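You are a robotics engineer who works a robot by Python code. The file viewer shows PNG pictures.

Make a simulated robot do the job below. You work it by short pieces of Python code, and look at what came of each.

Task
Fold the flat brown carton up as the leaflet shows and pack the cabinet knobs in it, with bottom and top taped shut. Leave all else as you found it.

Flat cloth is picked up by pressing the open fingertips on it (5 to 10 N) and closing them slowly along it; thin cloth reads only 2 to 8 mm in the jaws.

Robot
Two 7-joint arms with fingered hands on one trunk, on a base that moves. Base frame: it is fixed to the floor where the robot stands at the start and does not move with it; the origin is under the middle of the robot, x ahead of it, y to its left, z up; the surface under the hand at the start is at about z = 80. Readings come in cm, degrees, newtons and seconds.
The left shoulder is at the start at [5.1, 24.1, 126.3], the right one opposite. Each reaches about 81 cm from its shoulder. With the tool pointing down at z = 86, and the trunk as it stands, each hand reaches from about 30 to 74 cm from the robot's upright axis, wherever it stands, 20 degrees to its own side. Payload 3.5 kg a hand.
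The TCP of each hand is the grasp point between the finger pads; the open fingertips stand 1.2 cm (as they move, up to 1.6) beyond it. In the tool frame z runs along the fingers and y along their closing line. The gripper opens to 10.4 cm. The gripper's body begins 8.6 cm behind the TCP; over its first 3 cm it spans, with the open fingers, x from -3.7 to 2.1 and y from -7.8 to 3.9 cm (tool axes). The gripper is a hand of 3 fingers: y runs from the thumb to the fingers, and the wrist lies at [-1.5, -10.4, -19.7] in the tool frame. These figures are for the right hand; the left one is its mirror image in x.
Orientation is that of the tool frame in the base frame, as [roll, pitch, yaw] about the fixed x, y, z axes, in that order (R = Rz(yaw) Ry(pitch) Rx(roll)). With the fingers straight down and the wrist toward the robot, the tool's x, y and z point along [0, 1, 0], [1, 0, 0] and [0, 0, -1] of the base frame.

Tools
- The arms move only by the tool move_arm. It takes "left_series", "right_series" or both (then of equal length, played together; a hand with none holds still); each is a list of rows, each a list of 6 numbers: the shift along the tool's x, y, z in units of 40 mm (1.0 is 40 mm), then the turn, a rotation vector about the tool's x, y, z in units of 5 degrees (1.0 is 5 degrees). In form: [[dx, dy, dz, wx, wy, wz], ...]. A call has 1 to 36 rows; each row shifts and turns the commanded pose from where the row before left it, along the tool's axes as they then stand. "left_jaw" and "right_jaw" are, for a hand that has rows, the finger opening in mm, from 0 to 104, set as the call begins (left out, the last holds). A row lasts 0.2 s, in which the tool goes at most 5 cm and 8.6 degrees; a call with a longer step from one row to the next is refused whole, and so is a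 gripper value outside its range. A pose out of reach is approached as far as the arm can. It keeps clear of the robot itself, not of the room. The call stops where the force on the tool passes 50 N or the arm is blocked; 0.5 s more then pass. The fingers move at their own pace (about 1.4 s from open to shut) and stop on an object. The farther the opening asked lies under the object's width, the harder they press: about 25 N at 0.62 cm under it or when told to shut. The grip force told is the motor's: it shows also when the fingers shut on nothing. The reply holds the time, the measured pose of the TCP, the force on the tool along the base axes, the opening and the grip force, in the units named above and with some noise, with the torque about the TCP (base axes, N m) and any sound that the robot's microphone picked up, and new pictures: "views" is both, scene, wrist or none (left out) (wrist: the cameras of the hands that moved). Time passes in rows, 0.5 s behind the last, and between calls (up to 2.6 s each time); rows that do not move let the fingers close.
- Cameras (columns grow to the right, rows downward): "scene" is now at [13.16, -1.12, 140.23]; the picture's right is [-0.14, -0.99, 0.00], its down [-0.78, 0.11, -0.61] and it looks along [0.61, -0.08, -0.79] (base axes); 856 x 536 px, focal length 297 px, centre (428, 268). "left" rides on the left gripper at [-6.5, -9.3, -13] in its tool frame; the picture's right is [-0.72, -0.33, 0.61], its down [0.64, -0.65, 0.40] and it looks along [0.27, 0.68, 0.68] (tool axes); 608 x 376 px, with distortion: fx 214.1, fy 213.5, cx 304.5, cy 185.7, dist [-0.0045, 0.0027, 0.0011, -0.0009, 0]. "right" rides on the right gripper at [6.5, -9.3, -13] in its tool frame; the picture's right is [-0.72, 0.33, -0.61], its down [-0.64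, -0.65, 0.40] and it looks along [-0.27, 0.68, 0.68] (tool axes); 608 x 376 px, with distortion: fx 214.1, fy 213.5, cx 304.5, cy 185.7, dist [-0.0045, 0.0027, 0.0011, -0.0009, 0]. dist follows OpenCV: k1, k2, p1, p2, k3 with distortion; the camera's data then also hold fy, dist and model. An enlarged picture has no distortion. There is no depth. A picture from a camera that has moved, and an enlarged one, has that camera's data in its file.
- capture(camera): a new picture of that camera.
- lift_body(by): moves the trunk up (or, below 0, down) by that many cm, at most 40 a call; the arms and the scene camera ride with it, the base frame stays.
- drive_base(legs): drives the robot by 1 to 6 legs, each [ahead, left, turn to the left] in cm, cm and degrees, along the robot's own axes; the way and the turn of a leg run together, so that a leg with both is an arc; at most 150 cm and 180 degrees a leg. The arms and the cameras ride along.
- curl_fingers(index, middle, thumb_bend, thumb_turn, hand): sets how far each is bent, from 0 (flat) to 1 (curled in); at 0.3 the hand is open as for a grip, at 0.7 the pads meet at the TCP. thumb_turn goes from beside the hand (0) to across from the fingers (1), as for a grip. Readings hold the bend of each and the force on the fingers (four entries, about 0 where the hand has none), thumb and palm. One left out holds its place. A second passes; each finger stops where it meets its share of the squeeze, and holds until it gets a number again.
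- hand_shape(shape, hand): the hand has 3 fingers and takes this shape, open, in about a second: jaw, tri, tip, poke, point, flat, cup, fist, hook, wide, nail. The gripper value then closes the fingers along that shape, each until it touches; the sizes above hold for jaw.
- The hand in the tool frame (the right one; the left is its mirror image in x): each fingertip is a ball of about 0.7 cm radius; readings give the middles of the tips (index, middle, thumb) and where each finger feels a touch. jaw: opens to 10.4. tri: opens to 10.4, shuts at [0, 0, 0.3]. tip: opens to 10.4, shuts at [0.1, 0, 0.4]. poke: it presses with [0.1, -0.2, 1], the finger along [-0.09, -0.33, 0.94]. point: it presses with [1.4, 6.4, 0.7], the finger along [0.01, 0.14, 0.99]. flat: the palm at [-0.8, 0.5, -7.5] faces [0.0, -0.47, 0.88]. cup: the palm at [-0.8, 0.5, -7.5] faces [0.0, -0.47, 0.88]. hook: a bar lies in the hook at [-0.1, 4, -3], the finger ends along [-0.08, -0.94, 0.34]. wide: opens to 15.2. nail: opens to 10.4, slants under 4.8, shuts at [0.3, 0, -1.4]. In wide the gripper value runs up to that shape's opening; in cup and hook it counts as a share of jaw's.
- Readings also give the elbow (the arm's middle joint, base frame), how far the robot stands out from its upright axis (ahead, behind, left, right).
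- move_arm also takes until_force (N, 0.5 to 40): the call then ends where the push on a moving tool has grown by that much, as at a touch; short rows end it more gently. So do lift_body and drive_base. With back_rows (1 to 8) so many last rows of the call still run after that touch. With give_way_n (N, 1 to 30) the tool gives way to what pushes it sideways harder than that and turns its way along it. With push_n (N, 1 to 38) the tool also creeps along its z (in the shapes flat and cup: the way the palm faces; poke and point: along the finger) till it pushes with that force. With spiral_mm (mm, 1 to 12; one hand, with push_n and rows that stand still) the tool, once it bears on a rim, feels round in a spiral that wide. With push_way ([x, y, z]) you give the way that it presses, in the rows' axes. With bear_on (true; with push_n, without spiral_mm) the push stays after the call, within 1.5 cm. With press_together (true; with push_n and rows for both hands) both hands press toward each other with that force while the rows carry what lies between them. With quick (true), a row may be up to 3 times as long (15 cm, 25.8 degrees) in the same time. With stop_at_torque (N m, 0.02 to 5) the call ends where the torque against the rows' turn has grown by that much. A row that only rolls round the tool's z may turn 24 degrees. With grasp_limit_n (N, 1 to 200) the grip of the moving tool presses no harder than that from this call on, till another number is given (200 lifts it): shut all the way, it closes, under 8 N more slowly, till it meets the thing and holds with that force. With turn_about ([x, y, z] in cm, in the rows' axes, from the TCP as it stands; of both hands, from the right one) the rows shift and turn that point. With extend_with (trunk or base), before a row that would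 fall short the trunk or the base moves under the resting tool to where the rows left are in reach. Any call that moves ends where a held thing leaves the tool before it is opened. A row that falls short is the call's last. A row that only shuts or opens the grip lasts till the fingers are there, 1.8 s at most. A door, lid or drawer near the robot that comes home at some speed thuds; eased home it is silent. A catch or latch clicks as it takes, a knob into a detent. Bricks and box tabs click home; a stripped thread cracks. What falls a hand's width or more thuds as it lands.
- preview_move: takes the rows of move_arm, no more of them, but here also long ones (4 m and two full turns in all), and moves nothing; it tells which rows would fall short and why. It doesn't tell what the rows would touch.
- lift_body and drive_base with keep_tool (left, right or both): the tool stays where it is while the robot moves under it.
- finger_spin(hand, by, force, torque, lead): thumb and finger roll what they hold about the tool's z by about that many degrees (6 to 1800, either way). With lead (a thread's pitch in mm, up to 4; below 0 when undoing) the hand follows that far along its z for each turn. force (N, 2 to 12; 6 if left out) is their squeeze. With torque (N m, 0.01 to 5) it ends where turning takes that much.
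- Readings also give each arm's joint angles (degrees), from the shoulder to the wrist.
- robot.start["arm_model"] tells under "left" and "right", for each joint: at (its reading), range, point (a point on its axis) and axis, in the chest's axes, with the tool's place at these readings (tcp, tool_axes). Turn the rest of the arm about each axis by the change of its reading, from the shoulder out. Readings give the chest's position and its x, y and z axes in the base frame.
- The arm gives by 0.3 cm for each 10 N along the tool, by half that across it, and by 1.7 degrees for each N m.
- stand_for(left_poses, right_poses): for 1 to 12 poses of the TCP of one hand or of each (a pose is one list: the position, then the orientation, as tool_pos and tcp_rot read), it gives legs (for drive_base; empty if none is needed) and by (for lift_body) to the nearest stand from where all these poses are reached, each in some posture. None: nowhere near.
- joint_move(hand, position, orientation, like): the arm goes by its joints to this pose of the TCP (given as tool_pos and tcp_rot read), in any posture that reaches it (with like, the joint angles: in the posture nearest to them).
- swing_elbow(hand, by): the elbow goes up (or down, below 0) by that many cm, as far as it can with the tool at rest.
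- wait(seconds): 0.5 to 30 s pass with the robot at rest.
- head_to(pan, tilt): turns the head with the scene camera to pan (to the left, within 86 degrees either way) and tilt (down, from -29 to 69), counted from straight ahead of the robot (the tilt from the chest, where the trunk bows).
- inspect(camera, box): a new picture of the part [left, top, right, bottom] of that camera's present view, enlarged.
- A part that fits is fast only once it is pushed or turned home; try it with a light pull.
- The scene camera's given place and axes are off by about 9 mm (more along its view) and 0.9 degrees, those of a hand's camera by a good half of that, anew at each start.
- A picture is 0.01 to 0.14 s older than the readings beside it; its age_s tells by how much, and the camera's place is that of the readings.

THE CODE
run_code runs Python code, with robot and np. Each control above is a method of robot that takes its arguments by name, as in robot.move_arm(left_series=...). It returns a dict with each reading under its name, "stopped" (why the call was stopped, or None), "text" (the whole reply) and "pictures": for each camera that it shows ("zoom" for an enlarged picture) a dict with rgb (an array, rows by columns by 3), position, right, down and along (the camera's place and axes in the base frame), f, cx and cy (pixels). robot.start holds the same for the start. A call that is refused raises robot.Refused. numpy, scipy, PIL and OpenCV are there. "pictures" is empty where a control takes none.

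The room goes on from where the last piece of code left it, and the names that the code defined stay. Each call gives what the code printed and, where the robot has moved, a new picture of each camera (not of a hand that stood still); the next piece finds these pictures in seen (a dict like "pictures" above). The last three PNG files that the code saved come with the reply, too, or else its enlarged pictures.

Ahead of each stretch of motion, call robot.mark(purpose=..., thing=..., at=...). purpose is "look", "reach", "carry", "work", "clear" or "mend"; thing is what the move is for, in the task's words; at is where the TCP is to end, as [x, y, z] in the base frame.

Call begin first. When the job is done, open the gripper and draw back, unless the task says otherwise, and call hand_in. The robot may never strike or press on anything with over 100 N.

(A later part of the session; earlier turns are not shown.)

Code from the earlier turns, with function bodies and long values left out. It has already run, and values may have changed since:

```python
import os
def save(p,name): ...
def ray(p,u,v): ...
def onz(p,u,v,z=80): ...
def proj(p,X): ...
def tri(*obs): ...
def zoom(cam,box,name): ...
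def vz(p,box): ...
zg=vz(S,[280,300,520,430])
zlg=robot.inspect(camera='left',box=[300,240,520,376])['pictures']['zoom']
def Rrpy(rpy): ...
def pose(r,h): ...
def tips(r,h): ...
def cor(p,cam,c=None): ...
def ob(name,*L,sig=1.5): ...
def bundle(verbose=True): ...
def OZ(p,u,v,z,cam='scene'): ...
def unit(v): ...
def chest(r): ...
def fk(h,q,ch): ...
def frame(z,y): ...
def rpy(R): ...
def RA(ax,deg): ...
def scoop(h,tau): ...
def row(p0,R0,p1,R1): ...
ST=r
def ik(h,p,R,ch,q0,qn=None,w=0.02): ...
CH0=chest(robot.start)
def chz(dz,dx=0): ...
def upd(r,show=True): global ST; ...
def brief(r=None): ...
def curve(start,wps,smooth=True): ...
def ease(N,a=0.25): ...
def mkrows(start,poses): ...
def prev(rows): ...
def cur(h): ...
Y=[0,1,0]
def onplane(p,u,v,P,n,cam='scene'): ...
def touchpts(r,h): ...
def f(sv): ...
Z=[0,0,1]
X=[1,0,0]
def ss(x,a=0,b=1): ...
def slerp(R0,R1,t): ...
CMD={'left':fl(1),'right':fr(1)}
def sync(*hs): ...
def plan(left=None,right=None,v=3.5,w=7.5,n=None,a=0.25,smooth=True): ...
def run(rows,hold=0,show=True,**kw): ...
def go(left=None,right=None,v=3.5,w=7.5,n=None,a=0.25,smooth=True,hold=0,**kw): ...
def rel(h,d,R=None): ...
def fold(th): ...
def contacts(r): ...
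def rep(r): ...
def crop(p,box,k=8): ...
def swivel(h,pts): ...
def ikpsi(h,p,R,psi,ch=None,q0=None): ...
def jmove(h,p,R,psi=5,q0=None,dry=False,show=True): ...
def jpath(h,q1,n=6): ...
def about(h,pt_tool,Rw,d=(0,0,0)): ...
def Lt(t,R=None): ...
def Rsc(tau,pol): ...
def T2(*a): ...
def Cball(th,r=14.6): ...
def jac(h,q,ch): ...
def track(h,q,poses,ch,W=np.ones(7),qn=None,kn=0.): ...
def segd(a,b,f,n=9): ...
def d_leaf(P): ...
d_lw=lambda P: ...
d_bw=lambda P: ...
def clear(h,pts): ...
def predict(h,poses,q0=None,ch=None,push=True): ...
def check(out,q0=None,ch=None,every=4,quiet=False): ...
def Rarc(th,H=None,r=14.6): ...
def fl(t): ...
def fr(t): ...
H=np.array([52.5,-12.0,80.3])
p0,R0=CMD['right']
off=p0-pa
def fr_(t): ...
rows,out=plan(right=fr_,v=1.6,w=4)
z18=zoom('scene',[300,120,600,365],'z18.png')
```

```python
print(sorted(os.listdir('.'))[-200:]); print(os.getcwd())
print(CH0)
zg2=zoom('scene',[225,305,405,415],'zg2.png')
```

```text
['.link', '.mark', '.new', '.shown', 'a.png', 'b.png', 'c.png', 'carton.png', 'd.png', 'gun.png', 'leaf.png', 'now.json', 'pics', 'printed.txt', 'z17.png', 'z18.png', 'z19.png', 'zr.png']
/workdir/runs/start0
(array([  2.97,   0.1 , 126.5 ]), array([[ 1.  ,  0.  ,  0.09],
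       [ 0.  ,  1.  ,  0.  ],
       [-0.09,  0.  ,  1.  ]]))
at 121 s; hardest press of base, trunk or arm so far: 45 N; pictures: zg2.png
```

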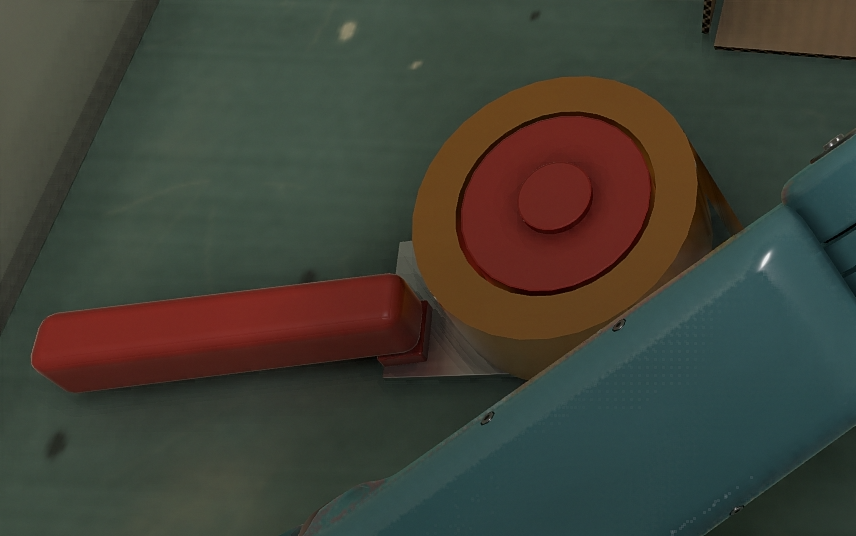

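View /workdir/runs/start0/gun.png

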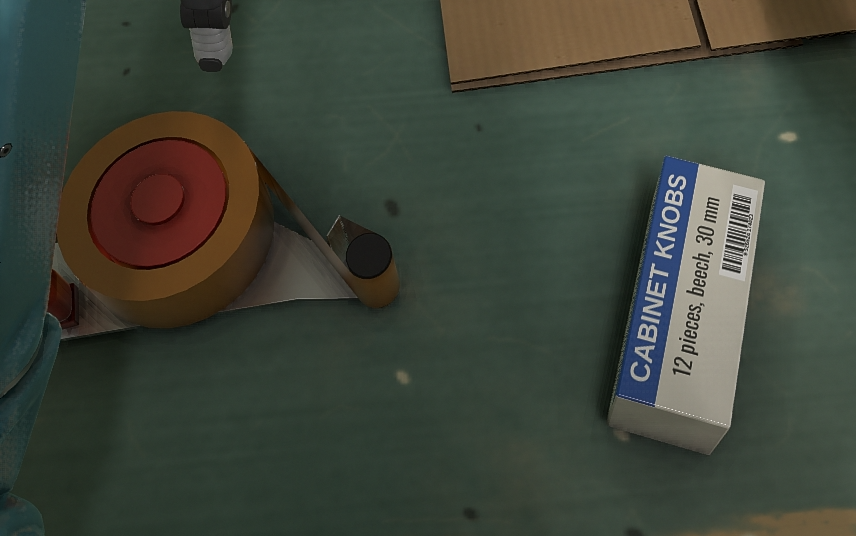

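View /workdir/runs/start0/leaf.png

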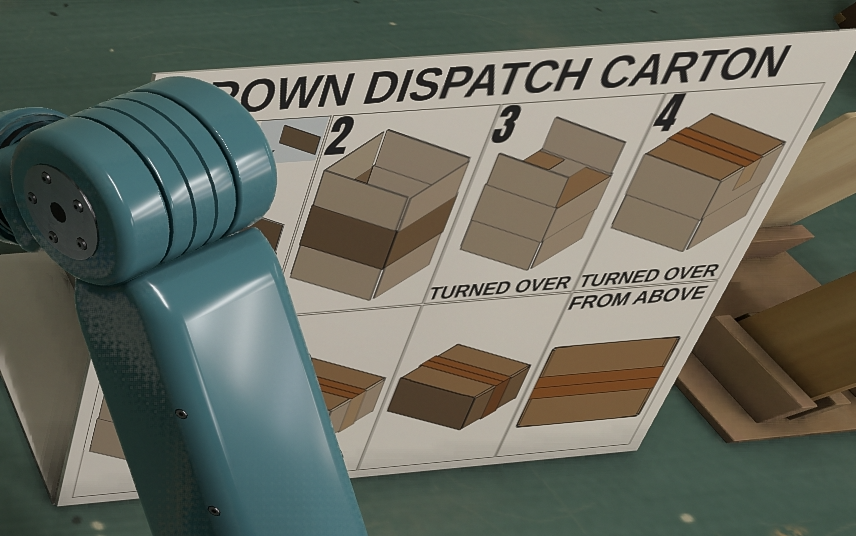

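```python
def CHS(dx=0,dy=0,z=126.5):
    return (np.array([2.97+dx,0.1+dy,z]),CH0[1])
FD=unit([0,.882,.471]); NP=unit([0,-.471,.882])
MID={'left':np.array([1.11,10.64,-1.97]),'right':np.array([-1.11,10.64,-1.97])}
def flatR(fd,nm):
    nm=unit(nm); fd=np.array(fd,float); fd=unit(fd-nm*(fd@nm))
    return np.array([np.cross(fd,nm),fd,nm]).T@np.array([np.cross(FD,NP),FD,NP])
def flat(h,tip,fd,nm):
    R=flatR(fd,nm); return np.array(tip,float)-R@MID[h],R
GU=unit([-0.057,0.998,0]); GW=unit([0.998,0.057,0]); GROLLER=np.array([33.08,4.38,83.0]); GROLL=np.array([37.52,15.63,83.0])
def gripR(chi): c=np.radians(chi); return frame([0,0,-1],-(np.cos(c)*GU+np.sin(c)*GW))
RG0=RA(Y,-90)@RA(Z,-3.27)
def gunpose(roller,al,chi=15,tcp=None,Rh=None):
    Rh=gripR(chi) if Rh is None else Rh; tcp=GROLL+[0,0,-1.5] if tcp is None else tcp
    M=RA(X,al)@RG0
    return np.array(roller,float)+M@(tcp-GROLLER),M@Rh
def simseq(h,wps,q0,ch,n=8,lab=''):
    ps=[]
    for a,b in zip(wps[:-1],wps[1:]):
        ps+=[(a[0]+(b[0]-a[0])*t,slerp(a[1],b[1],t)) for t in np.linspace(0,1,n+1)[1:]]
    pr=predict(h,ps,q0,ch); w={}
    for i,(q,e,ea,pts) in enumerate(pr):
        for k,v in clear(h,pts).items(): w[k]=min(w.get(k,99),v)
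        if i%n==n-1: print(' ',lab,h[0],np.round(ps[i][0],1),np.round(q).astype(int),'psi',round(swivel(h,pts)),'elb',np.round(pts[3],1),'wr',np.round(pts[5],1),'ERR %.1f %.1f'%(e,ea) if e>.15 or ea>.6 else '')
    print(' ',lab,'clear',{k:round(float(v),1) for k,v in w.items()},'maxerr %.1f %.1f'%(max(x[1] for x in pr),max(x[2] for x in pr)))
    return pr[-1][0]
for dy,zc,xc,yc in [(-15,135,55,-3),(-15,135,53,-6),(-12,131,53,-6)]:
    print('== base',dy,'chest z',zc,'box',xc,yc)
    ch=CHS(2,dy,zc)
    g0=(GROLL+[0,0,8],gripR(15)); g1=(GROLL+[0,0,-1.5],gripR(15))
    q,e,ea,pts=ikpsi('left',g0[0],g0[1],20,ch,[40,20,-40,100,0,-90,120])
    zt=99
    wps=[g0,g1,(GROLL+[0,-2,16],gripR(15)),gunpose([xc-4,yc-6,zt+6],50),gunpose([xc,yc-13.5,zt-5],92),gunpose([xc,yc-13.5,zt+1.2],92),gunpose([xc,yc-3,zt+1.2],65),gunpose([xc,yc+13.5,zt+1.2],45),gunpose([xc,yc+13.5,zt-5],45),gunpose([xc,yc+13.5,zt-5],75)]
    simseq('left',wps,q,ch)
```

```text
== base -15 chest z 135 box 55 -3
   l [37.5 15.6 81.5] [  15   18    7   71 -130   99   66] psi 22 elb [ 14.6  18.8 107.1] wr [ 41.1  25.5 101.2] 
   l [37.5 13.6 99. ] [  16   29    4  104 -109  114   99] psi 30 elb [ 14.7  23.9 109.5] wr [ 41.1  23.5 118.7] 
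   l [ 52.5  -5.8 116.7] [  79   37  -92  131 -163   78  113] psi 84 elb [ 31.6  25.2 127.7] wr [ 32.8  -2.7 126.8] 
   l [ 56.5 -22.  104.8] [  71  -12 -104   70 -163   89   88] psi 84 elb [ 33.2   0.  122.6] wr [ 36.8 -26.4 114.3] 
   l [ 56.5 -22.  111. ] [  77  -10  -99   78 -159   96   84] psi 84 elb [ 34.7   1.  125.6] wr [ 36.8 -26.4 120.5] 
   l [ 56.5  -6.  112.3] [  80   30  -97  117 -163   79  103] psi 87 elb [ 33.4  21.8 127.2] wr [ 36.8  -5.6 122.8] 
   l [ 56.5  14.7 111.6] [  51   71  -67  120 -157   33   91] psi 90 elb [ 16.4  36.9 127.2] wr [ 36.8  18.6 121.3] 
   l [ 56.5  14.7 105.4] [  31   64  -53  113 -163   29   86] psi 84 elb [ 15.3  35.2 121.9] wr [ 36.8  18.6 115.1] 
   l [ 56.5   8.4 105.9] [  27   41  -45  119 -164   69   57] psi 55 elb [ 18.   27.6 113.5] wr [ 36.4   6.8 116.8] ERR 4.8 13.3
   clear {'lwall': -4.0, 'leaf': 7.4, 'bwall': 30.9, 'bench': 15.0} maxerr 4.8 13.3
== base -15 chest z 135 box 53 -6
   l [37.5 15.6 81.5] [  15   18    7   71 -130   99   66] psi 22 elb [ 14.6  18.8 107.1] wr [ 41.1  25.5 101.2] 
   l [37.5 13.6 99. ] [  16   29    4  104 -109  114   99] psi 30 elb [ 14.7  23.9 109.5] wr [ 41.1  23.5 118.7] 
   l [ 50.5  -8.8 116.7] [  84   30  -97  131 -163   84  120] psi 87 elb [ 33.8  22.  129.1] wr [ 30.8  -5.8 126.8] 
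   l [ 54.5 -25.  104.8] [  70  -18 -105   66 -162   91   88] psi 83 elb [ 31.9  -2.8 122.6] wr [ 34.8 -29.4 114.3] 
   l [ 54.5 -25.  111. ] [  76  -16  -99   75 -160   98   85] psi 82 elb [ 33.5  -1.9 125.2] wr [ 34.8 -29.4 120.5] 
   l [ 54.5  -9.  112.3] [  80   24  -99  117 -163   84  107] psi 87 elb [ 34.5  19.  127.1] wr [ 34.8  -8.6 122.8] 
   l [ 54.5  11.7 111.6] [  42   68  -59  126 -161   41   92] psi 84 elb [ 16.3  36.3 125. ] wr [ 34.8  15.6 121.3] 
   l [ 54.5  11.7 105.4] [  18   56  -38  118 -163   37   77] psi 71 elb [ 13.2  33.3 117.7] wr [ 34.8  15.6 115.1] 
   l [ 54.5   5.4 105.9] [  50   47  -76  122 -164   73   80] psi 75 elb [ 23.3  29.5 119.4] wr [ 34.3   3.9 116.8] ERR 5.3 14.0
   clear {'lwall': -3.3, 'leaf': 6.3, 'bwall': 30.9, 'bench': 15.0} maxerr 6.1 16.8
== base -12 chest z 131 box 53 -6
   l [37.5 15.6 81.5] [  12   19    3   83 -125  102   78] psi 24 elb [ 13.4  22.2 103. ] wr [ 41.1  25.5 101.2] 
   l [37.5 13.6 99. ] [  19   30   -1  110 -104  114  111] psi 31 elb [ 16.3  27.4 106.3] wr [ 41.1  23.5 118.7] 
   l [ 50.5  -8.8 116.7] [  69   22  -75  129 -163   95  102] psi 67 elb [ 33.4  21.  118.9] wr [ 30.8  -5.8 126.8] 
   l [ 54.5 -25.  104.8] [  73  -23 -101   62 -161   93   84] psi 81 elb [ 31.5  -2.2 120.3] wr [ 34.9 -29.4 114.3] ERR 0.2 0.2
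   l [ 54.5 -25.  111. ] [  79  -22  -95   69 -157   99   81] psi 81 elb [ 32.9  -1.7 123.3] wr [ 34.8 -29.4 120.5] 
   l [ 54.5  -9.  112.3] [  75   19  -86  116 -162   92   97] psi 76 elb [ 34.7  19.3 121. ] wr [ 34.8  -8.6 122.8] 
   l [ 54.5  11.7 111.6] [  66   67  -79  130 -159   48  100] psi 88 elb [ 19.6  38.9 124.5] wr [ 34.8  15.6 121.3] 
   l [ 54.5  11.7 105.4] [  28   57  -45  125 -163   47   82] psi 70 elb [ 15.9  36.3 114.9] wr [ 34.8  15.6 115.1] 
   l [ 54.5   5.4 105.9] [ 103   33 -132  124 -163   73  120] psi 118 elb [ 33.5  26.6 132.8] wr [ 34.8   3.9 116.4] 
   clear {'lwall': -6.1, 'leaf': 6.3, 'bwall': 30.9, 'bench': 15.0} maxerr 3.1 8.3
at 121 s; hardest press of base, trunk or arm so far: 45 N; pictures: none, as the robot has not moved
```

```python
for dx,dy,zc,xc,yc in [(2,-15,135,55,-3),(0,-15,135,55,-6),(0,-15,131,55,-6),(0,-18,135,55,-7)]:
    print('== base',dx,dy,'chest z',zc,'box',xc,yc)
    ch=CHS(dx,dy,zc)
    g0=(GROLL+[0,0,8],gripR(15)); g1=(GROLL+[0,0,-1.5],gripR(15))
    q,e,ea,pts=ikpsi('left',g0[0],g0[1],15,ch,[15,18,7,71,50,-99,-114])
    zt=99
    wps=[g0,g1,(GROLL+[0,-2,10],gripR(15)),gunpose([xc-5,yc-14,zt+1],50),gunpose([xc,yc-13.5,zt-5],92),gunpose([xc,yc-13.5,zt+1.2],92),gunpose([xc,yc-3,zt+1.2],65),gunpose([xc,yc+13.5,zt+1.2],45),gunpose([xc,yc+13.5,zt-5],45),gunpose([xc,yc+13.5,zt-5],75)]
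    simseq('left',wps,q,ch)
```

```text
== base 2 -15 chest z 135 box 55 -3
   l [37.5 15.6 81.5] [  15   17    9   71   48 -100 -115] psi 20 elb [ 14.7  18.2 107. ] wr [ 41.1  25.6 101.2] 
   l [37.5 13.6 93. ] [  13   20    8   96   58 -114  -94] psi 21 elb [ 13.9  19.8 107.3] wr [ 41.1  23.6 112.7] 
   l [ 51.5 -13.8 111.7] [  33   10  -56  119   -9  -83 -106] psi 31 elb [ 22.4  12.3 109. ] wr [ 31.8 -10.8 121.8] 
   l [ 56.5 -22.  104.8] [  56  -11  -85   70   -5  -91 -108] psi 57 elb [ 29.9   0.5 116.9] wr [ 36.8 -26.5 114.3] 
   l [ 56.5 -22.  111. ] [  61  -10  -81   78   -1  -99 -113] psi 57 elb [ 31.5   1.  119. ] wr [ 36.8 -26.5 120.5] 
   l [ 56.5  -6.  112.3] [ 57  28 -72 117   9 -84 -98] psi 63 elb [ 29.5  21.  118.4] wr [ 36.8  -5.6 122.8] 
   l [ 56.5  14.7 111.6] [ 45  70 -60 120  25 -34 -93] psi 87 elb [ 16.   36.8 126.2] wr [ 36.8  18.6 121.4] 
   l [ 56.5  14.7 105.4] [ 37  65 -60 113  14 -28 -88] psi 87 elb [ 16.   35.6 123. ] wr [ 36.8  18.6 115.2] 
   l [ 56.5   8.4 105.9] [  46   50  -69  117    5  -67 -105] psi 74 elb [ 21.9  30.4 119.2] wr [ 36.8   6.9 116.4] 
   clear {'lwall': -3.8, 'leaf': 7.4, 'bwall': 30.9, 'bench': 15.0} maxerr 0.0 0.0
== base 0 -15 chest z 135 box 55 -6
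   l [37.5 15.6 81.5] [  19   16    9   65   46 -100 -116] psi 17 elb [ 15.   17.9 107.6] wr [ 41.1  25.6 101.2] 
   l [37.5 13.6 93. ] [  17   19    8   91   56 -114  -95] psi 19 elb [ 13.9  19.3 107.7] wr [ 41.1  23.6 112.7] 
   l [ 51.5 -16.8 111.7] [ 41   8 -63 111  -6 -82 -99] psi 38 elb [ 24.   11.  111.3] wr [ 31.8 -13.8 121.8] 
   l [ 56.5 -25.  104.8] [  61  -19  -88   55    1  -85 -106] psi 62 elb [ 27.8  -3.4 119.5] wr [ 36.8 -29.5 114.3] 
   l [ 56.5 -25.  111. ] [  66  -17  -84   65    4  -93 -110] psi 63 elb [ 29.6  -2.4 121.5] wr [ 36.8 -29.5 120.5] 
   l [ 56.5  -9.  112.3] [ 60  22 -74 109   9 -82 -97] psi 64 elb [ 29.2  18.  119. ] wr [ 36.8  -8.6 122.8] 
   l [ 56.5  11.7 111.6] [ 49  64 -62 117  25 -39 -93] psi 82 elb [ 16.9  35.  124.5] wr [ 36.8  15.6 121.4] 
   l [ 56.5  11.7 105.4] [ 41  59 -62 110  14 -32 -90] psi 82 elb [ 16.5  33.8 121.4] wr [ 36.8  15.6 115.2] 
   l [ 56.5   5.4 105.9] [  50   43  -72  112    5  -69 -105] psi 72 elb [ 22.5  27.9 118.7] wr [ 36.8   3.9 116.4] 
   clear {'lwall': -2.1, 'leaf': 5.4, 'bwall': 30.9, 'bench': 15.0} maxerr 0.0 0.0
== base 0 -15 chest z 131 box 55 -6
   l [37.5 15.6 81.5] [  17   22    3   75   56 -102 -107] psi 26 elb [ 13.8  20.4 104.1] wr [ 41.1  25.6 101.2] 
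   l [37.5 13.6 93. ] [  19   25    3   97   65 -114  -86] psi 26 elb [ 14.2  22.2 105.1] wr [ 41.1  23.5 112.7] 
   l [ 51.5 -16.8 111.7] [ 49   9 -64 114   0 -88 -96] psi 45 elb [ 27.   11.2 110.2] wr [ 31.8 -13.8 121.8] 
   l [ 56.5 -25.  104.8] [  68  -17  -91   62    9  -90 -105] psi 70 elb [ 29.8  -2.6 118.2] wr [ 36.8 -29.5 114.3] 
   l [ 56.5 -25.  111. ] [  74  -16  -86   69   13  -96 -109] psi 70 elb [ 31.3  -2.  120.8] wr [ 36.8 -29.5 120.5] 
   l [ 56.5  -9.  112.3] [ 66  22 -73 112  15 -86 -97] psi 66 elb [ 30.6  18.1 117.4] wr [ 36.8  -8.6 122.8] 
   l [ 56.5  11.7 111.6] [ 53  65 -60 121  32 -43 -97] psi 81 elb [ 17.1  35.5 121.9] wr [ 36.8  15.6 121.4] 
   l [ 56.5  11.7 105.4] [ 45  62 -61 115  22 -37 -93] psi 82 elb [ 16.6  34.6 119.2] wr [ 36.8  15.6 115.2] 
   l [ 56.5   5.4 105.9] [  55   45  -71  117   11  -73 -107] psi 72 elb [ 23.3  28.5 116.5] wr [ 36.8   3.9 116.4] 
   clear {'lwall': -2.5, 'leaf': 5.4, 'bwall': 30.9, 'bench': 15.0} maxerr 0.0 0.0
== base 0 -18 chest z 135 box 55 -7
   l [37.5 15.6 81.5] [  21   19   10   60   47 -100 -120] psi 20 elb [ 15.6  16.5 108.4] wr [ 41.1  25.6 101.2] 
   l [37.5 13.6 93. ] [  18   23    9   88   58 -114  -98] psi 22 elb [ 14.   18.1 108.5] wr [ 41.1  23.6 112.7] 
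   l [ 51.5 -17.8 111.7] [  36    9  -57  114   -7  -81 -105] psi 33 elb [ 22.1   8.7 110. ] wr [ 31.8 -14.8 121.8] 
   l [ 56.5 -26.  104.8] [  59  -14  -86   62   -1  -87 -107] psi 61 elb [ 28.3  -4.1 118.4] wr [ 36.8 -30.5 114.3] 
   l [ 56.5 -26.  111. ] [  64  -13  -82   71    2  -95 -112] psi 61 elb [ 29.9  -3.3 120.5] wr [ 36.8 -30.5 120.5] 
   l [ 56.5 -10.  112.3] [ 59  26 -73 111  10 -81 -98] psi 64 elb [ 28.4  16.8 118.9] wr [ 36.8  -9.6 122.8] 
   l [ 56.5  10.7 111.6] [ 48  66 -61 116  28 -35 -96] psi 84 elb [ 15.8  32.7 125.2] wr [ 36.8  14.6 121.4] 
   l [ 56.5  10.7 105.4] [ 40  62 -61 109  17 -29 -92] psi 84 elb [ 15.6  31.5 122.1] wr [ 36.8  14.6 115.2] 
   l [ 56.5   4.4 105.9] [  48   46  -70  113    6  -66 -106] psi 73 elb [ 21.4  26.1 119.1] wr [ 36.8   2.9 116.4] 
   clear {'lwall': 0.2, 'leaf': 4.8, 'bwall': 30.9, 'bench': 15.0} maxerr 0.0 0.0
at 121 s; hardest press of base, trunk or arm so far: 45 N; pictures: none, as the robot has not moved
```

```python
def boxR(yaw,pitch=0): return RA(Z,yaw)@RA(Y,pitch)
def holdpose(h,C,Rb,half,tilt=16,cen=(0.5,1.0),toe=1.0):
    # flat hand on an end wall; Rb columns ex,ey,ez ; half = half width to the pad surface
    s=1 if h=='left' else -1; ex,ey,ez=Rb.T; t=np.radians(tilt)
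    fd=np.cos(t)*ex-np.sin(t)*ez; td=np.sin(t)*ex+np.cos(t)*ez
    tip=np.array(C,float)+cen[0]*ex+cen[1]*ez+2.2*fd-2.5*td+s*(half+0.7)*ey
    k=np.radians(toe); nm=-s*ey
    return flat(h,tip,fd*np.cos(k)+nm*np.sin(k),nm*np.cos(k)-fd*np.sin(k))
def tipw(h,P): return P[0]+P[1]@MID[h]
CB0=np.array([60.5,-1.8,88.5]); RB0=boxR(-3.7)
# left: out of the tube and round the left flap
pl0,Rl0=CMD['left']; print('left tip now',tipw('left',pose(ST,'left')),'fd',Rl0@FD,'n',Rl0@NP)
Lpre=holdpose('left',CB0,RB0,12.25+2.5)
def fdn(az,el,roll,h='left'):
    a,e=np.radians(az),np.radians(el); fd=np.array([np.cos(e)*np.cos(a),np.cos(e)*np.sin(a),-np.sin(e)])
    n0=unit(np.array([0,0,-1.])-fd*(-fd[2])); s=-1 if h=='left' else 1
    return fd,RA(fd,s*roll)@n0
print(fdn(-10,30,80))
Lw=[flat('left',[50.3,-2.2,82.0],*fdn(-11,31,3)),flat('left',[45.3,3,85.5],*fdn(-22,36,25)),flat('left',[44.5,11.5,88.5],*fdn(-20,34,60)),flat('left',[49,15.6,88.8],*fdn(-12,27,82))]
pr0,Rr0=CMD['right']
Rw=[(pr0+[-0.5,-1.0,3.6],Rr0)]
rows,out=plan(left=Lw,right=Rw,v=3.0,w=7)
print(len(rows['left'])); res=check(out,every=3)
for P in out['left'][::2]:
    print(np.round(tipw('left',P),1),'thumb',np.round(P[0]+P[1]@[-4,5.77,-4.65],1),'cam',np.round(P[0]+P[1]@[-6.5,-9.3,-13],1))
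```

```text
left tip now [51.26 -3.23 80.78] fd [ 0.82 -0.15 -0.55] n [-0.54  0.09 -0.84]
(array([ 0.85, -0.15, -0.5 ]), array([-0.26, -0.95, -0.15]))
17
l 2 [38.7 -0.9 81.8] [ 27  12 -58 112   2 -88  54] psi 28 elb [18.2 27.9 94.3] wr [ 30.4   4.  102. ] 
l 5 [34.4  3.2 85.9] [ 20  23 -46 129  19 -87  55] psi 31 elb [14.6 34.  94.5] wr [ 28.8  12.5 105.4] 
l 8 [34.4  6.4 89.3] [ 10  30 -30 136  31 -78  64] psi 34 elb [10.  37.8 95.1] wr [ 28.   19.5 106.3] 
l 11 [34.7  8.8 91.6] [ -3  32 -17 139  39 -66  71] psi 36 elb [ 4.3 39.4 95.8] wr [ 25.9  24.3 105.1] 
l 14 [38.8 10.2 92.7] [ -9  27 -10 134  41 -53  74] psi 32 elb [ 1.8 37.1 94.8] wr [ 26.4  26.1 102.3] 
l 16 [40.3 10.5 92.8] [ -8  24  -9 131  41 -50  75] psi 30 elb [ 1.7 36.1 94.4] wr [ 26.9  26.2 101.4] 
left min clearance {'lwall': -5.9, 'leaf': 31.4, 'bwall': 39.4, 'bench': 6.9} max err 0.0 0.0
r 2 [ 51.7 -14.9  98. ] [ 44  34 -27 107  60 -93 126] psi 43 elb [ 23.6 -40.  102.9] wr [ 44.8 -26.8 115.6] 
r 5 [ 51.6 -15.1  98.8] [ 44  35 -26 107  61 -94 127] psi 43 elb [ 23.8 -40.2 103.2] wr [ 44.7 -27.  116.4] 
r 8 [ 51.5 -15.3  99.5] [ 45  35 -26 108  62 -95 127] psi 43 elb [ 23.9 -40.3 103.5] wr [ 44.5 -27.2 117.1] 
r 11 [ 51.4 -15.5 100.3] [ 46  35 -25 108  63 -96 128] psi 43 elb [ 24.1 -40.5 103.8] wr [ 44.4 -27.4 117.9] 
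r 14 [ 51.3 -15.7 101. ] [ 46  36 -25 109  63 -97 128] psi 43 elb [ 24.3 -40.6 104.1] wr [ 44.3 -27.6 118.6] 
r 16 [ 51.3 -15.8 101.2] [ 47  36 -25 109  64 -98 128] psi 43 elb [ 24.3 -40.6 104.2] wr [ 44.3 -27.7 118.8] 
right min clearance {'lwall': 58.2, 'leaf': 2.6, 'bwall': 25.0, 'bench': 16.0} max err 0.0 0.0
arm-arm 22.4
[50.9 -3.  79.8] thumb [45.4 -7.2 83. ] cam [30.9 -7.1 92.5]
[49.6 -1.4 82.9] thumb [44.2 -5.4 86.4] cam [29.7 -4.6 96. ]
[46.1  1.6 84.8] thumb [41.2 -1.8 89.3] cam [ 27.6   0.3 100. ]
[45.3  4.8 86.4] thumb [40.9  1.9 91.8] cam [ 28.    4.9 103.1]
[45.   8.3 87.8] thumb [41.4  5.8 94. ] cam [ 28.7   9.  105.4]
[44.6 11.1 88.5] thumb [41.7  9.4 95.2] cam [ 29.1  12.8 106.8]
[45.3 13.4 88.9] thumb [42.6 12.4 95.9] cam [ 29.5  15.8 106.8]
[47.8 15.1 89. ] thumb [45.1 14.7 96. ] cam [ 31.4  17.8 106.3]
[49.  15.6 88.8] thumb [46.3 15.5 95.8] cam [ 32.4  18.4 105.9]
at 121 s; hardest press of base, trunk or arm so far: 45 N; pictures: none, as the robot has not moved
```

```python
def chbow(dx,dy,z):
    b=np.interp(z,[122.06,126.5,131,140],[6.63,4.9,3.2,0]); x=np.interp(z,[122.06,126.5,131,140],[4.14,2.97,1.9,0])
    return (np.array([x+dx,dy,z]),RA(Y,b))
def movech(h,q,P,c0,c1,n=10):
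    for t in np.linspace(0,1,n+1)[1:]:
        ch=chbow(*(np.array(c0)+(np.array(c1)-np.array(c0))*t)); q=predict(h,[P],q,ch)[-1][0]
    return q
def simf(h,ps,q0,ch,every=0,lab=''):
    pr=predict(h,ps,q0,ch); w={}
    for i,(q,e,ea,pts) in enumerate(pr):
        for k,v in clear(h,pts).items(): w[k]=min(w.get(k,99),v)
        if (every and i%every==every-1) or i==len(pr)-1: print('   ',lab,h[0],np.round(ps[i][0],1),np.round(q).astype(int),'psi',round(swivel(h,pts)),'elb',np.round(pts[3],1),'wr',np.round(pts[5],1),end=' ' if i==len(pr)-1 else '\n')
    print({k[:4]:round(float(v),1) for k,v in w.items() if v<8},'ERR %.1f %.1f'%(max(x[1] for x in pr),max(x[2] for x in pr)) if max(x[1] for x in pr)>.15 else '')
    return pr[-1][0]
def samp(start,wps,n=20): f_=curve(start,wps); return [f_(t) for t in np.linspace(0,1,n+1)[1:]]
def turnbox(t,C0,C1,yaw0,yaw1):
    a=90*ss(t,0.10,0.90); C=C0+(C1-C0)*ss(t,0.03,0.8)
    r_=np.radians(a); need=80+13.6*np.sin(r_)+8.6*np.cos(r_)
    C=np.array([C[0],C[1],need+1.8*min(ss(t,0,0.12),1-ss(t,0.86,1))])
    return C,boxR(yaw0+(yaw1-yaw0)*ss(t,0.1,0.8),a)
Lw=[flat('left',[50.3,-2.2,82.0],*fdn(-10,31,3)),flat('left',[45.3,3,85.5],*fdn(-10,36,25)),flat('left',[44.7,11.5,88.5],*fdn(-3,34,60)),flat('left',[49,15.2,88.8],*fdn(0,27,84)),holdpose('left',CB0,RB0,14.5),holdpose('left',CB0,RB0,11.75)]
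c0=(0,0,122.06)
for c1,CT in [((0,-6,127),[54,-3,0]),((1,-9,127),[54.5,-3,0]),((1,-9,131),[54,-3,0]),((2,-13,129),[55,-3,0])]:
    print('==',c1,CT); ch=chbow(*c1); CT=np.array(CT,float)
    qL=movech('left',ST['left_joint angles'],CMD['left'],c0,(0,0,c1[2])); qL=movech('left',qL,CMD['left'],(0,0,c1[2]),c1)
    PR=(CMD['right'][0]+[c1[0],c1[1],c1[2]-122.06],CMD['right'][1]); qR=predict('right',[PR],None,ch)[-1][0]
    qL=simf('left',samp(CMD['left'],Lw,24),qL,ch,0,'in ')
    qR=simf('right',samp(PR,[holdpose('right',CB0,RB0,15),holdpose('right',CB0,RB0,11.75)],20),qR,ch,0,'in ')
    for h,q in (('left',qL),('right',qR)):
        ps=[holdpose(h,*turnbox(t,CB0,CT,-3.7,0),11.75) for t in np.linspace(0,1,25)[1:]]
        simf(h,ps,q,ch,0,'trn')
```

```text
== (0, -6, 127) [54, -3, 0]
    in  l [54.9  4.4 89.9] [ 21  30 -42  84  -1  -4 132] psi 50 elb [ 14.3  31.5 101.4] wr [37.8 18.4 93.5] {'lwal': -8.6, 'benc': 7.3} 
    in  r [54.1 -7.2 89.9] [ 11   5 -29  85 -13 -14 118] psi 11 elb [ 10.7 -31.5  97.1] wr [ 35.3 -18.8  93.5] {'leaf': 0.1, 'benc': 7.3} 
    trn l [55.4  2.8 99.6] [ 74  19 -61  50  91 -95 121] psi 62 elb [ 32.8  25.3 117.6] wr [ 59.   15.7 117.6] {'lwal': -5.3, 'benc': 7.9} 
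    trn r [55.4 -8.8 99.6] [ 73  10 -58  46  86 -94 125] psi 56 elb [ 33.4 -33.  117.2] wr [ 59.  -21.6 117.6] {'leaf': 5.2, 'benc': 7.9} 
== (1, -9, 127) [54.5, -3, 0]
    in  l [54.9  4.4 89.9] [ 19  35 -41  86  -7  -1 141] psi 56 elb [ 14.2  30.7 102.3] wr [37.8 18.4 93.5] {'lwal': -8.0, 'benc': 7.3} 
    in  r [54.1 -7.2 89.9] [ 10   2 -31  85 -24 -15 126] psi 7 elb [ 11.2 -32.6  97. ] wr [ 35.3 -18.8  93.5] {'leaf': -2.0, 'benc': 7.3} 
    trn l [55.9  2.8 99.6] [ 77  25 -72  53 101 -91 119] psi 74 elb [ 33.3  25.3 119.2] wr [ 59.5  15.7 117.6] {'lwal': -5.3, 'benc': 7.9} 
    trn r [55.9 -8.8 99.6] [ 75   8 -63  46  90 -90 127] psi 61 elb [ 34.7 -34.6 117.9] wr [ 59.5 -21.6 117.6] {'leaf': 4.1, 'benc': 7.9} 
== (1, -9, 131) [54, -3, 0]
    in  l [54.9  4.4 89.9] [ 19  29 -42  74  -1   7 131] psi 54 elb [ 14.3  28.2 105.3] wr [37.8 18.4 93.5] {'lwal': -6.0, 'benc': 7.3} 
    in  r [54.1 -7.2 89.9] [ 10  -4 -24  72 -18  -4 115] psi -1 elb [ 10.9 -30.  101.4] wr [ 35.3 -18.9  93.5] {'leaf': -1.3, 'benc': 7.3} 
    trn l [55.4  2.8 99.6] [ 73  21 -72  45  99 -89 114] psi 73 elb [ 32.4  23.5 121.5] wr [ 59.   15.7 117.6] {'lwal': -4.1, 'benc': 7.9} 
    trn r [55.4 -8.8 99.6] [ 72   4 -65  36  89 -87 120] psi 61 elb [ 33.5 -32.7 121. ] wr [ 59.  -21.6 117.6] {'leaf': 6.6, 'benc': 7.9} 
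== (2, -13, 129) [55, -3, 0]
    in  l [54.9  4.4 89.9] [ 16  37 -39  81  -9   7 143] psi 61 elb [ 13.9  27.7 104.7] wr [37.8 18.4 93.5] {'lwal': -5.2, 'benc': 7.3} 
    in  r [54.1 -7.2 89.9] [  9  -6 -29  76 -40 -10 136] psi -4 elb [ 11.6 -32.4  99.4] wr [ 35.3 -18.8  93.5] {'leaf': -3.8, 'benc': 7.3} 
    trn l [56.4  2.8 99.6] [ 82  29 -89  50 115 -85 111] psi 90 elb [ 33.6  23.  123.1] wr [ 60.   15.7 117.6] {'lwal': -3.3, 'benc': 7.9} 
    trn r [56.4 -8.8 99.6] [ 75   0 -66  36  90 -87 125] psi 62 elb [ 35.3 -34.4 120.2] wr [ 60.  -21.6 117.6] {'leaf': 4.5, 'benc': 7.9}
at 121 s; hardest press of base, trunk or arm so far: 45 N; pictures: none, as the robot has not moved
```

```python
def best_q(h,P,psi,ch,seeds=None):
    o=[]
    for q5 in (-60,0,60,110):
        q0=[20,10,-10,80,q5,-25,125-q5]
        q,e,ea,pts=ikpsi(h,P[0],P[1],psi,ch,q0)
        if e<.1 and ea<.5 and q[5]<0: o.append(q)
    return o[0] if o else None
for c1,CT in [((0,0,122.06),[54,-3,0]),((0,-6,127),[54,-3,0]),((1,-10,127),[54,-3,0]),((1,-10,132),[54,-3,0]),((2,-14,129),[54.5,-3,0])]:
    print('==',c1,CT); ch=chbow(*c1); CT=np.array(CT,float)
    for h in ('left','right'):
      for psi in (5,20):
        P=holdpose(h,CB0,RB0,14.5); q=best_q(h,P,psi,ch)
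        if q is None: print('none',h,psi); continue
        print('  start',h,psi,np.round(q))
        ps=samp(P,[holdpose(h,CB0,RB0,11.75)],4)+[holdpose(h,*turnbox(t,CB0,CT,-3.7,0),11.75) for t in np.linspace(0,1,25)[1:]]
        simf(h,ps,q,ch,0,'trn')
```

```text
== (0, 0, 122.06) [54, -3, 0]
  start left 5 [  9.   3.  -9.  97.  46. -32.  54.]
    trn l [55.4  2.8 99.6] [  74   12  -49   57   82 -102  133] psi 49 elb [ 34.6  28.2 112.3] wr [ 59.   15.7 117.6] {'lwal': 3.9, 'benc': 6.9} 
  start left 20 [ 12.  14. -20.  97.  39. -24.  73.]
    trn l [55.4  2.8 99.6] [  74   12  -49   57   82 -102  133] psi 49 elb [ 34.6  28.2 112.3] wr [ 59.   15.7 117.6] {'lwal': 3.5, 'benc': 6.9} 
  start right 5 [  4.   4.  -8. 103.  34. -28.  66.]
    trn r [55.4 -8.8 99.6] [  68   14  -32   60   70 -112  127] psi 34 elb [ 33.4 -29.6 109.8] wr [ 59.  -21.6 117.6] {'leaf': 3.5, 'benc': 7.1} 
  start right 20 [  7.  15. -18. 103.  19. -22.  92.]
    trn r [55.4 -8.8 99.6] [  68   14  -32   60   70 -112  127] psi 34 elb [ 33.4 -29.6 109.8] wr [ 59.  -21.6 117.6] {'leaf': 3.5, 'benc': 7.1} 
== (0, -6, 127) [54, -3, 0]
  start left 5 [  9.   4.   1.  84.  70. -34.  26.]
    trn l [55.4  2.8 99.6] [  66   12  -36   50   68 -105  119] psi 37 elb [ 32.1  22.6 114.4] wr [ 59.   15.7 117.6] {'benc': 7.3} 
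  start left 20 [ 10.  13. -10.  84.  75. -25.  33.]
    trn l [55.4  2.8 99.6] [  66   12  -36   50   68 -105  119] psi 37 elb [ 32.1  22.6 114.4] wr [ 59.   15.7 117.6] {'benc': 7.3} 
  start right 5 [  7.   3. -19.  88.  19. -14.  81.]
    trn r [55.4 -8.8 99.6] [ 73  10 -57  46  85 -94 125] psi 56 elb [ 33.4 -32.9 117.2] wr [ 59.  -21.6 117.6] {'leaf': 5.2, 'benc': 7.3} 
  start right 20 [ 11.  12. -31.  88. -15. -14. 127.]
    trn r [55.4 -8.8 99.6] [ 74  10 -59  46  87 -93 125] psi 58 elb [ 33.5 -33.1 117.4] wr [ 59.  -21.6 117.6] {'leaf': 5.2, 'benc': 7.3} 
== (1, -10, 127) [54, -3, 0]
  start left 5 [  8.   4.   9.  85.  73. -41.  22.]
    trn l [55.4  2.8 99.6] [  61   14  -25   56   61 -112  116] psi 29 elb [ 31.9  20.2 112.6] wr [ 59.   15.7 117.6] {'benc': 7.3} 
  start left 20 [  8.  14.  -3.  85.  80. -31.  26.]
    trn l [55.4  2.8 99.6] [  61   14  -25   56   61 -112  116] psi 29 elb [ 31.9  20.2 112.6] wr [ 59.   15.7 117.6] {'benc': 7.3} 
  start right 5 [  8.   2. -27.  87. -11. -14. 112.]
    trn r [55.4 -8.8 99.6] [ 75   8 -65  48  91 -89 129] psi 62 elb [ 34.7 -35.6 117.9] wr [ 59.  -21.6 117.6] {'leaf': 4.0, 'benc': 7.3} 
  start right 20 [ 14.  10. -39.  87. -35. -18. 148.]
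    trn r [55.4 -8.8 99.6] [ 76   8 -68  48  93 -88 129] psi 65 elb [ 34.8 -35.7 118.2] wr [ 59.  -21.6 117.6] {'leaf': 4.3, 'benc': 7.3} 
== (1, -10, 132) [54, -3, 0]
  start left 5 [ 11.   4.   8.  68.  87. -38.   4.]
    trn l [55.4  2.8 99.6] [  61   12  -29   42   60 -103  108] psi 32 elb [ 31.2  18.9 118.1] wr [ 59.   15.7 117.6] {'benc': 7.3} 
  start left 20 [ 11.  13.  -5.  68. 100. -30.   3.]
    trn l [55.4  2.8 99.6] [  61   12  -29   42   60 -103  108] psi 32 elb [ 31.2  18.9 118.1] wr [ 59.   15.7 117.6] {'benc': 7.3} 
  start right 5 [ 10.   0. -26.  71. -45.  -3. 146.]
    trn r [55.4 -8.8 99.6] [ 72   0 -63  30  87 -86 117] psi 59 elb [ 33.3 -31.6 122.2] wr [ 59.  -21.6 117.6] {'leaf': 6.9, 'benc': 7.3} 
  start right 20 [ 12.   3. -32.  71. -66.  -6. 172.]
    trn r [55.4 -8.8 99.6] [ 73   1 -68  30  91 -85 117] psi 64 elb [ 33.4 -31.8 122.5] wr [ 59.  -21.6 117.6] {'leaf': 6.9, 'benc': 7.3} 
== (2, -14, 129) [54.5, -3, 0]
  start left 5 [  9.   5.  15.  78.  79. -46.  13.]
    trn l [55.9  2.8 99.6] [  59   17  -23   52   58 -112  109] psi 29 elb [ 31.8  17.6 114.2] wr [ 59.5  15.7 117.6] {'benc': 7.3} 
  start left 20 [  7.  14.   4.  78.  90. -37.  14.]
    trn l [55.9  2.8 99.6] [  59   17  -23   52   58 -112  109] psi 29 elb [ 31.8  17.6 114.2] wr [ 59.5  15.7 117.6] {'benc': 7.3} 
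  start right 5 [ 10.  -0. -34.  79. -45. -13. 147.]
    trn r [55.9 -8.8 99.6] [ 74   0 -66  38  90 -86 127] psi 61 elb [ 35.2 -35.2 119.9] wr [ 59.5 -21.6 117.6] {'leaf': 4.6, 'benc': 7.3} 
  start right 20 [ 16.   7. -46.  79. -55. -21. 169.]
    trn r [55.9 -8.8 99.6] [ 75   0 -68  38  91 -86 127] psi 63 elb [ 35.2 -35.3 120. ] wr [ 59.5 -21.6 117.6] {'leaf': 4.6, 'benc': 7.3}
at 121 s; hardest press of base, trunk or arm so far: 45 N; pictures: none, as the robot has not moved
```

```python
c1=(1,-12,128); ch=chbow(*c1)
qL=movech('left',ST['left_joint angles'],CMD['left'],c0,(0,0,c1[2])); 
qL=movech('left',qL,CMD['left'],(0,0,c1[2]),c1)
PR=(CMD['right'][0]+[0,0,c1[2]-122.06],CMD['right'][1]); qR=predict('right',[PR],None,chbow(0,0,c1[2]))[-1][0]
qR=movech('right',qR,PR,(0,0,c1[2]),c1)
simf('left',[CMD['left']],qL,ch); simf('right',[PR],qR,ch)
print('right rows in')
Rmid=flat('right',[58,-20,90],*fdn(8,50,90,'right'))
q=simf('right',samp(PR,[Rmid,holdpose('right',CB0,RB0,14.5),holdpose('right',CB0,RB0,11.75)],20),qR,ch,4,'in ')
CT=np.array([54.5,-3,0.])
simf('right',[holdpose('right',*turnbox(t,CB0,CT,-3.7,0),11.75) for t in np.linspace(0,1,25)[1:]],q,ch,6,'trn')
print('left')
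Lo=[flat('left',[50.3,-2.6,82.0],*fdn(-10,32,0)),flat('left',[45.0,-1.5,84.5],*fdn(-10,36,8))]
q=simf('left',samp(CMD['left'],Lo,8),qL,ch,0,'out')
Lb=flat('left',[45.5,16,89],*fdn(-3,30,88))
for psi in (5,15):
    qb=best_q('left',Lb,psi,ch); print(np.round(qb))
    for t in np.linspace(0,1,7)[1:]:
        a,B,pts,_=fk('left',q+(qb-q)*t,ch); print('      tip',np.round(a+B@MID['left'],1),'elb',np.round(pts[3],1),'wr',np.round(pts[5],1))
    q2=simf('left',samp(Lb,[holdpose('left',CB0,RB0,14.5),holdpose('left',CB0,RB0,11.75)],12),qb,ch,4,'in ')
    simf('left',[holdpose('left',*turnbox(t,CB0,CT,-3.7,0),11.75) for t in np.linspace(0,1,25)[1:]],q2,ch,6,'trn')
```

```text
l [40.2 -2.4 78.2] [ 39  32 -80 102  10 -66  70] psi 64 elb [ 21.3  25.6 105.8] wr [31.9  0.7 98.7] {'lwal': 7.1} 
     r [ 51.8 -14.8 103.5] [ 48  19 -39 102  49 -94 137] psi 38 elb [ 27.2 -44.1 108.2] wr [ 44.8 -26.7 121.2] {'leaf': 4.9} 
right rows in
    in  r [ 52.1 -14.5 100.1] [ 40  22 -41 105  42 -78 128] psi 40 elb [ 23.9 -45.8 105.8] wr [ 42.7 -27.5 115.6]
    in  r [ 52.6 -13.9  96.9] [ 33  24 -43 103  35 -60 120] psi 41 elb [ 20.9 -46.6 103.9] wr [ 41.  -28.  109.9]
    in  r [ 53.1 -13.   93.4] [ 23  20 -43 100  15 -43 122] psi 35 elb [ 17.1 -44.7 101.2] wr [ 38.1 -26.4 103.2]
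    in  r [ 53.6 -11.5  90.5] [ 14  10 -37  89  -9 -25 125] psi 20 elb [ 13.1 -39.7  98.7] wr [ 36.  -23.8  96.6]
    in  r [54.1 -7.2 89.9] [ 12  -2 -32  79 -38 -14 139] psi 3 elb [ 12.  -33.4  98.3] wr [ 35.3 -18.8  93.5] {'leaf': 1.5, 'benc': 7.3} 
    trn r [53.2 -7.6 94.5] [ 25  14 -54  95 -20 -40 151] psi 33 elb [ 17.8 -41.2 100.6] wr [ 35.3 -19.3 100.7]
    trn r [ 53.1  -8.4 102.8] [ 47  15 -48 101  36 -79 141] psi 41 elb [ 27.2 -41.7 107.4] wr [ 42.6 -20.9 118. ]
    trn r [ 55.1  -8.8 102.7] [ 68   7 -51  61  73 -92 135] psi 48 elb [ 33.5 -37.4 116.1] wr [ 56.  -21.6 121. ]
    trn r [55.9 -8.8 99.6] [ 76   2 -64  38  89 -88 125] psi 61 elb [ 34.6 -34.3 119.3] wr [ 59.5 -21.6 117.6] {'leaf': 4.5, 'benc': 7.9} 
left
    out l [34.1 -1.7 84.2] [ 36  41 -77 123  13 -76  77] psi 63 elb [ 19.   29.6 107.1] wr [ 27.    2.9 104.9] {'lwal': 3.2} 
[-15.  -7.  28. 124.  57. -71.  39.]
      tip [46.5 -7.1 88.3] elb [ 17.4  26.3 103.8] wr [ 29.3   1.3 108.1]
      tip [48.4 -9.3 92.2] elb [ 14.7  23.  101.1] wr [ 31.4   2.5 110.4]
      tip [50.5 -7.6 94.8] elb [11.3 19.6 99.1] wr [ 32.8   6.1 110.9]
      tip [51.7 -2.2 95.2] elb [ 7.2 16.3 97.9] wr [ 32.3  11.5 109.3]
      tip [50.6  6.1 93.1] elb [ 2.7 13.  97.7] wr [ 29.1  17.5 106. ]
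      tip [45.5 16.  89. ] elb [-1.9  9.6 98.6] wr [ 22.4  23.  102.3]
    in  l [48.5  9.3 91.5] [ -2   6  15 101  62 -53  38] psi 10 elb [ 4.9 15.8 97.8] wr [32.  22.9 98.1]
    in  l [54.1  8.2 90.2] [  7  11   6  85  75 -40  28] psi 16 elb [ 9.7 18.2 98.5] wr [37.1 22.1 94.9]
    in  l [54.9  4.4 89.9] [  8  10  -1  82  80 -32  22] psi 15 elb [10.2 17.4 98.4] wr [37.8 18.4 93.5] {'benc': 7.3} 
    trn l [53.9  4.1 94.5] [  6  14  -2  99  54 -41  58] psi 19 elb [ 9.5 19.2 98.7] wr [ 37.4  17.9 100.7]
    trn l [ 53.4   3.3 102.8] [ 29  15  -4 106  41 -96 101] psi 16 elb [ 20.5  19.7 102.6] wr [ 43.6  16.4 118. ]
    trn l [ 55.1   2.9 102.7] [  55   16  -18   69   56 -114  116] psi 24 elb [ 30.   19.6 111.6] wr [ 56.1  15.7 121. ]
    trn l [55.9  2.8 99.6] [  61   14  -23   50   57 -112  111] psi 27 elb [ 31.9  18.2 114. ] wr [ 59.5  15.7 117.6] {'benc': 7.9} 
[-19.   0.  23. 124.  59. -63.  44.]
      tip [45.7 -6.7 87.2] elb [ 17.   26.9 104. ] wr [ 28.9   1.8 107.4]
      tip [47.  -8.9 90.3] elb [ 14.   24.1 101.4] wr [ 30.6   3.  109. ]
      tip [48.8 -7.5 92.6] elb [10.3 21.5 99.4] wr [ 31.7   6.4 109.2]
      tip [50.1 -2.5 93.3] elb [ 5.9 18.8 98.3] wr [ 31.2  11.4 107.8]
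      tip [49.5  5.7 91.9] elb [ 1.2 16.2 98.2] wr [ 28.3  17.2 105.2]
      tip [45.5 16.  89. ] elb [-3.7 13.4 99.1] wr [ 22.4  23.  102.3]
    in  l [48.5  9.3 91.5] [ -4  12  10 101  65 -47  42] psi 19 elb [ 4.3 18.7 98.3] wr [32.  22.9 98.1]
    in  l [54.1  8.2 90.2] [  7  11   6  85  75 -40  28] psi 16 elb [ 9.7 18.2 98.5] wr [37.1 22.1 94.9]
    in  l [54.9  4.4 89.9] [  8  10  -1  82  80 -32  22] psi 15 elb [10.2 17.4 98.4] wr [37.8 18.4 93.5] {'benc': 7.3} 
    trn l [53.9  4.1 94.5] [  6  14  -2  99  54 -41  58] psi 19 elb [ 9.5 19.2 98.7] wr [ 37.4  17.9 100.7]
    trn l [ 53.4   3.3 102.8] [ 29  15  -4 106  41 -96 101] psi 16 elb [ 20.5  19.7 102.6] wr [ 43.6  16.4 118. ]
    trn l [ 55.1   2.9 102.7] [  55   16  -18   69   56 -114  116] psi 24 elb [ 30.   19.6 111.6] wr [ 56.1  15.7 121. ]
    trn l [55.9  2.8 99.6] [  61   14  -23   50   57 -112  111] psi 27 elb [ 31.9  18.2 114. ] wr [ 59.5  15.7 117.6] {'benc': 7.9}
at 121 s; hardest press of base, trunk or arm so far: 45 N; pictures: none, as the robot has not moved
```

```python
qa=movech('left',ST['left_joint angles'],CMD['left'],c0,(0,0,c1[2])); simf('left',[CMD['left']],qa,chbow(0,0,128),0,'after lift')
for psi in (10,20):
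  q0,e,ea,pts=ikpsi('left',*CMD['left'],psi,ch,qL); print('psi',psi,np.round(q0),np.round(pts[3],1))
  for az in (0,10):
    Lw=[flat('left',[50.3,-2.6,82.0],*fdn(-10,32,3)),flat('left',[45.6,3,85.5],*fdn(-8+az*.6,36,25)),flat('left',[45,11.5,88.5],*fdn(-3+az,34,60)),flat('left',[49,15.2,88.8],*fdn(az*.7,27,84)),holdpose('left',CB0,RB0,14.5),holdpose('left',CB0,RB0,11.75)]
    q2=simf('left',samp(CMD['left'],Lw,30),q0,ch,5,'in ')
    simf('left',[holdpose('left',*turnbox(t,CB0,CT,-3.7,0),11.75) for t in np.linspace(0,1,25)[1:]],q2,ch,0,'trn')
print('right')
Rmid=flat('right',[55,-18.5,89],*fdn(3,48,93,'right'))
q=simf('right',samp(PR,[Rmid,holdpose('right',CB0,RB0,14.0),holdpose('right',CB0,RB0,11.75)],20),qR,ch,4,'in ')
```

```text
after lift l [40.2 -2.4 78.2] [ 41  10 -81  86   8 -71  71] psi 52 elb [ 22.9  26.7 103.8] wr [31.9  0.7 98.7] {'lwal': 6.0} 
psi 10 [  4.   8. -30. 102.  -5. -68.  23.] [ 7.9 15.  97.8]
    in  l [36.2 -0.6 84.3] [ -4  14 -24 122   6 -76  33] psi 14 elb [ 4.1 18.4 98.3] wr [ 28.3   5.6 104.3]
    in  l [35.2  2.2 87.9] [-12  15  -9 129  21 -74  41] psi 17 elb [ 0.4 19.5 99. ] wr [ 26.3  11.8 106. ]
    in  l [36.1  5.1 90.9] [-17  13   5 131  35 -68  47] psi 20 elb [-2.6 18.8 99.5] wr [ 24.6  17.1 105.9]
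    in  l [39.4  7.9 92.7] [-19  11  12 124  50 -55  50] psi 23 elb [-3.5 18.4 99.6] wr [ 24.2  20.8 103. ]
    in  l [48.5  8.2 91.7] [ -5  13   6 103  64 -40  43] psi 21 elb [ 3.6 19.3 98.5] wr [31.5 21.4 97.9]
    in  l [54.9  4.4 89.9] [  8  10   0  82  80 -33  22] psi 15 elb [10.2 17.3 98.4] wr [37.8 18.4 93.5] {'benc': 7.3} 
    trn l [55.9  2.8 99.6] [  61   14  -23   50   57 -112  111] psi 27 elb [ 31.9  18.2 114. ] wr [ 59.5  15.7 117.6] {'benc': 7.9} 
    in  l [36.5 -1.3 84.1] [ -4  12 -25 121   1 -77  36] psi 10 elb [ 4.1 17.1 98. ] wr [ 28.2   4.3 104.1]
    in  l [35.5  0.5 87.5] [-12  12 -14 130  10 -75  47] psi 10 elb [ 0.2 17.4 98.5] wr [ 25.8   8.7 105.9]
    in  l [36.9  3.3 90.6] [-18  11  -4 133  19 -66  60] psi 14 elb [-2.8 17.7 99.3] wr [ 24.   13.1 106. ]
    in  l [40.1  6.7 92.6] [-21  12   5 128  34 -49  66] psi 21 elb [-4.2 18.5 99.9] wr [ 23.5  17.3 103.4]
    in  l [48.5  7.5 91.8] [ -7  19  -1 106  54 -31  58] psi 28 elb [ 2.8 21.7 99.3] wr [30.7 19.5 98.1]
    in  l [54.9  4.4 89.9] [  9  21 -14  82  91 -21  24] psi 32 elb [10.8 22.3 99.8] wr [37.8 18.4 93.5] {'benc': 7.3} 
    trn l [55.9  2.8 99.6] [  61   14  -23   50   57 -112  111] psi 27 elb [ 31.9  18.2 114. ] wr [ 59.5  15.7 117.6] {'benc': 7.9} 
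psi 20 [  8.  15. -38. 102.  -2. -68.  32.] [ 9.9 17.9 98.4]
    in  l [36.2 -0.6 84.3] [ -1  19 -28 122   7 -76  39] psi 20 elb [ 5.3 20.6 98.8] wr [ 28.3   5.6 104.3]
    in  l [35.2  2.2 87.9] [-10  21 -13 129  22 -72  47] psi 24 elb [ 1.2 22.3 99.7] wr [ 26.3  11.8 106. ]
    in  l [36.1  5.1 90.9] [-18  19   1 131  35 -64  54] psi 28 elb [ -2.4  22.1 100.4] wr [ 24.6  17.1 105.9]
    in  l [39.4  7.9 92.7] [-20  15   9 124  50 -51  54] psi 28 elb [ -3.6  20.4 100.2] wr [ 24.2  20.8 103. ]
    in  l [48.5  8.2 91.7] [ -5  14   6 103  64 -40  43] psi 22 elb [ 3.6 19.6 98.6] wr [31.5 21.4 97.9]
    in  l [54.9  4.4 89.9] [  8  10   0  82  80 -33  22] psi 15 elb [10.2 17.3 98.4] wr [37.8 18.4 93.5] {'benc': 7.3} 
    trn l [55.9  2.8 99.6] [  61   14  -23   50   57 -112  111] psi 27 elb [ 31.9  18.2 114. ] wr [ 59.5  15.7 117.6] {'benc': 7.9} 
    in  l [36.5 -1.3 84.1] [ -1  16 -29 121   3 -76  41] psi 16 elb [ 5.2 19.3 98.4] wr [ 28.2   4.3 104.1]
    in  l [35.5  0.5 87.5] [-10  15 -17 130  10 -74  52] psi 15 elb [ 0.8 19.3 98.8] wr [ 25.8   8.7 105.9]
    in  l [36.9  3.3 90.6] [-18  12  -4 133  19 -66  61] psi 15 elb [-2.7 18.2 99.4] wr [ 24.   13.1 106. ]
    in  l [40.1  6.7 92.6] [-21  12   5 128  34 -49  66] psi 21 elb [-4.2 18.5 99.9] wr [ 23.5  17.3 103.4]
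    in  l [48.5  7.5 91.8] [ -7  19  -1 106  54 -31  58] psi 28 elb [ 2.8 21.7 99.3] wr [30.7 19.5 98.1]
    in  l [54.9  4.4 89.9] [  9  21 -14  82  91 -21  24] psi 32 elb [10.8 22.3 99.8] wr [37.8 18.4 93.5] {'benc': 7.3} 
    trn l [55.9  2.8 99.6] [  61   14  -23   50   57 -112  111] psi 27 elb [ 31.9  18.2 114. ] wr [ 59.5  15.7 117.6] {'benc': 7.9} 
right
    in  r [ 50.5 -13.4  99.9] [ 37  22 -42 110  36 -79 136] psi 39 elb [ 23.  -45.4 104.9] wr [ 40.2 -25.9 115.3]
    in  r [ 50.1 -12.2  96.6] [ 29  23 -46 110  22 -63 134] psi 38 elb [ 19.3 -45.7 102.6] wr [ 37.1 -25.2 109.3]
    in  r [ 51.  -11.4  93.4] [ 22  20 -47 103   4 -46 135] psi 34 elb [ 16.2 -44.3 100.7] wr [ 35.3 -23.9 103.1]
    in  r [ 53.1 -10.6  90.6] [ 16  12 -43  90 -17 -28 138] psi 24 elb [ 13.9 -40.4  99. ] wr [ 35.3 -22.5  96.7]
    in  r [54.1 -7.2 89.9] [ 14   1 -38  78 -45 -17 151] psi 10 elb [ 13.  -34.9  98.5] wr [ 35.3 -18.8  93.5] {'leaf': 4.4, 'benc': 7.3}
at 121 s; hardest press of base, trunk or arm so far: 45 N; pictures: none, as the robot has not moved
```

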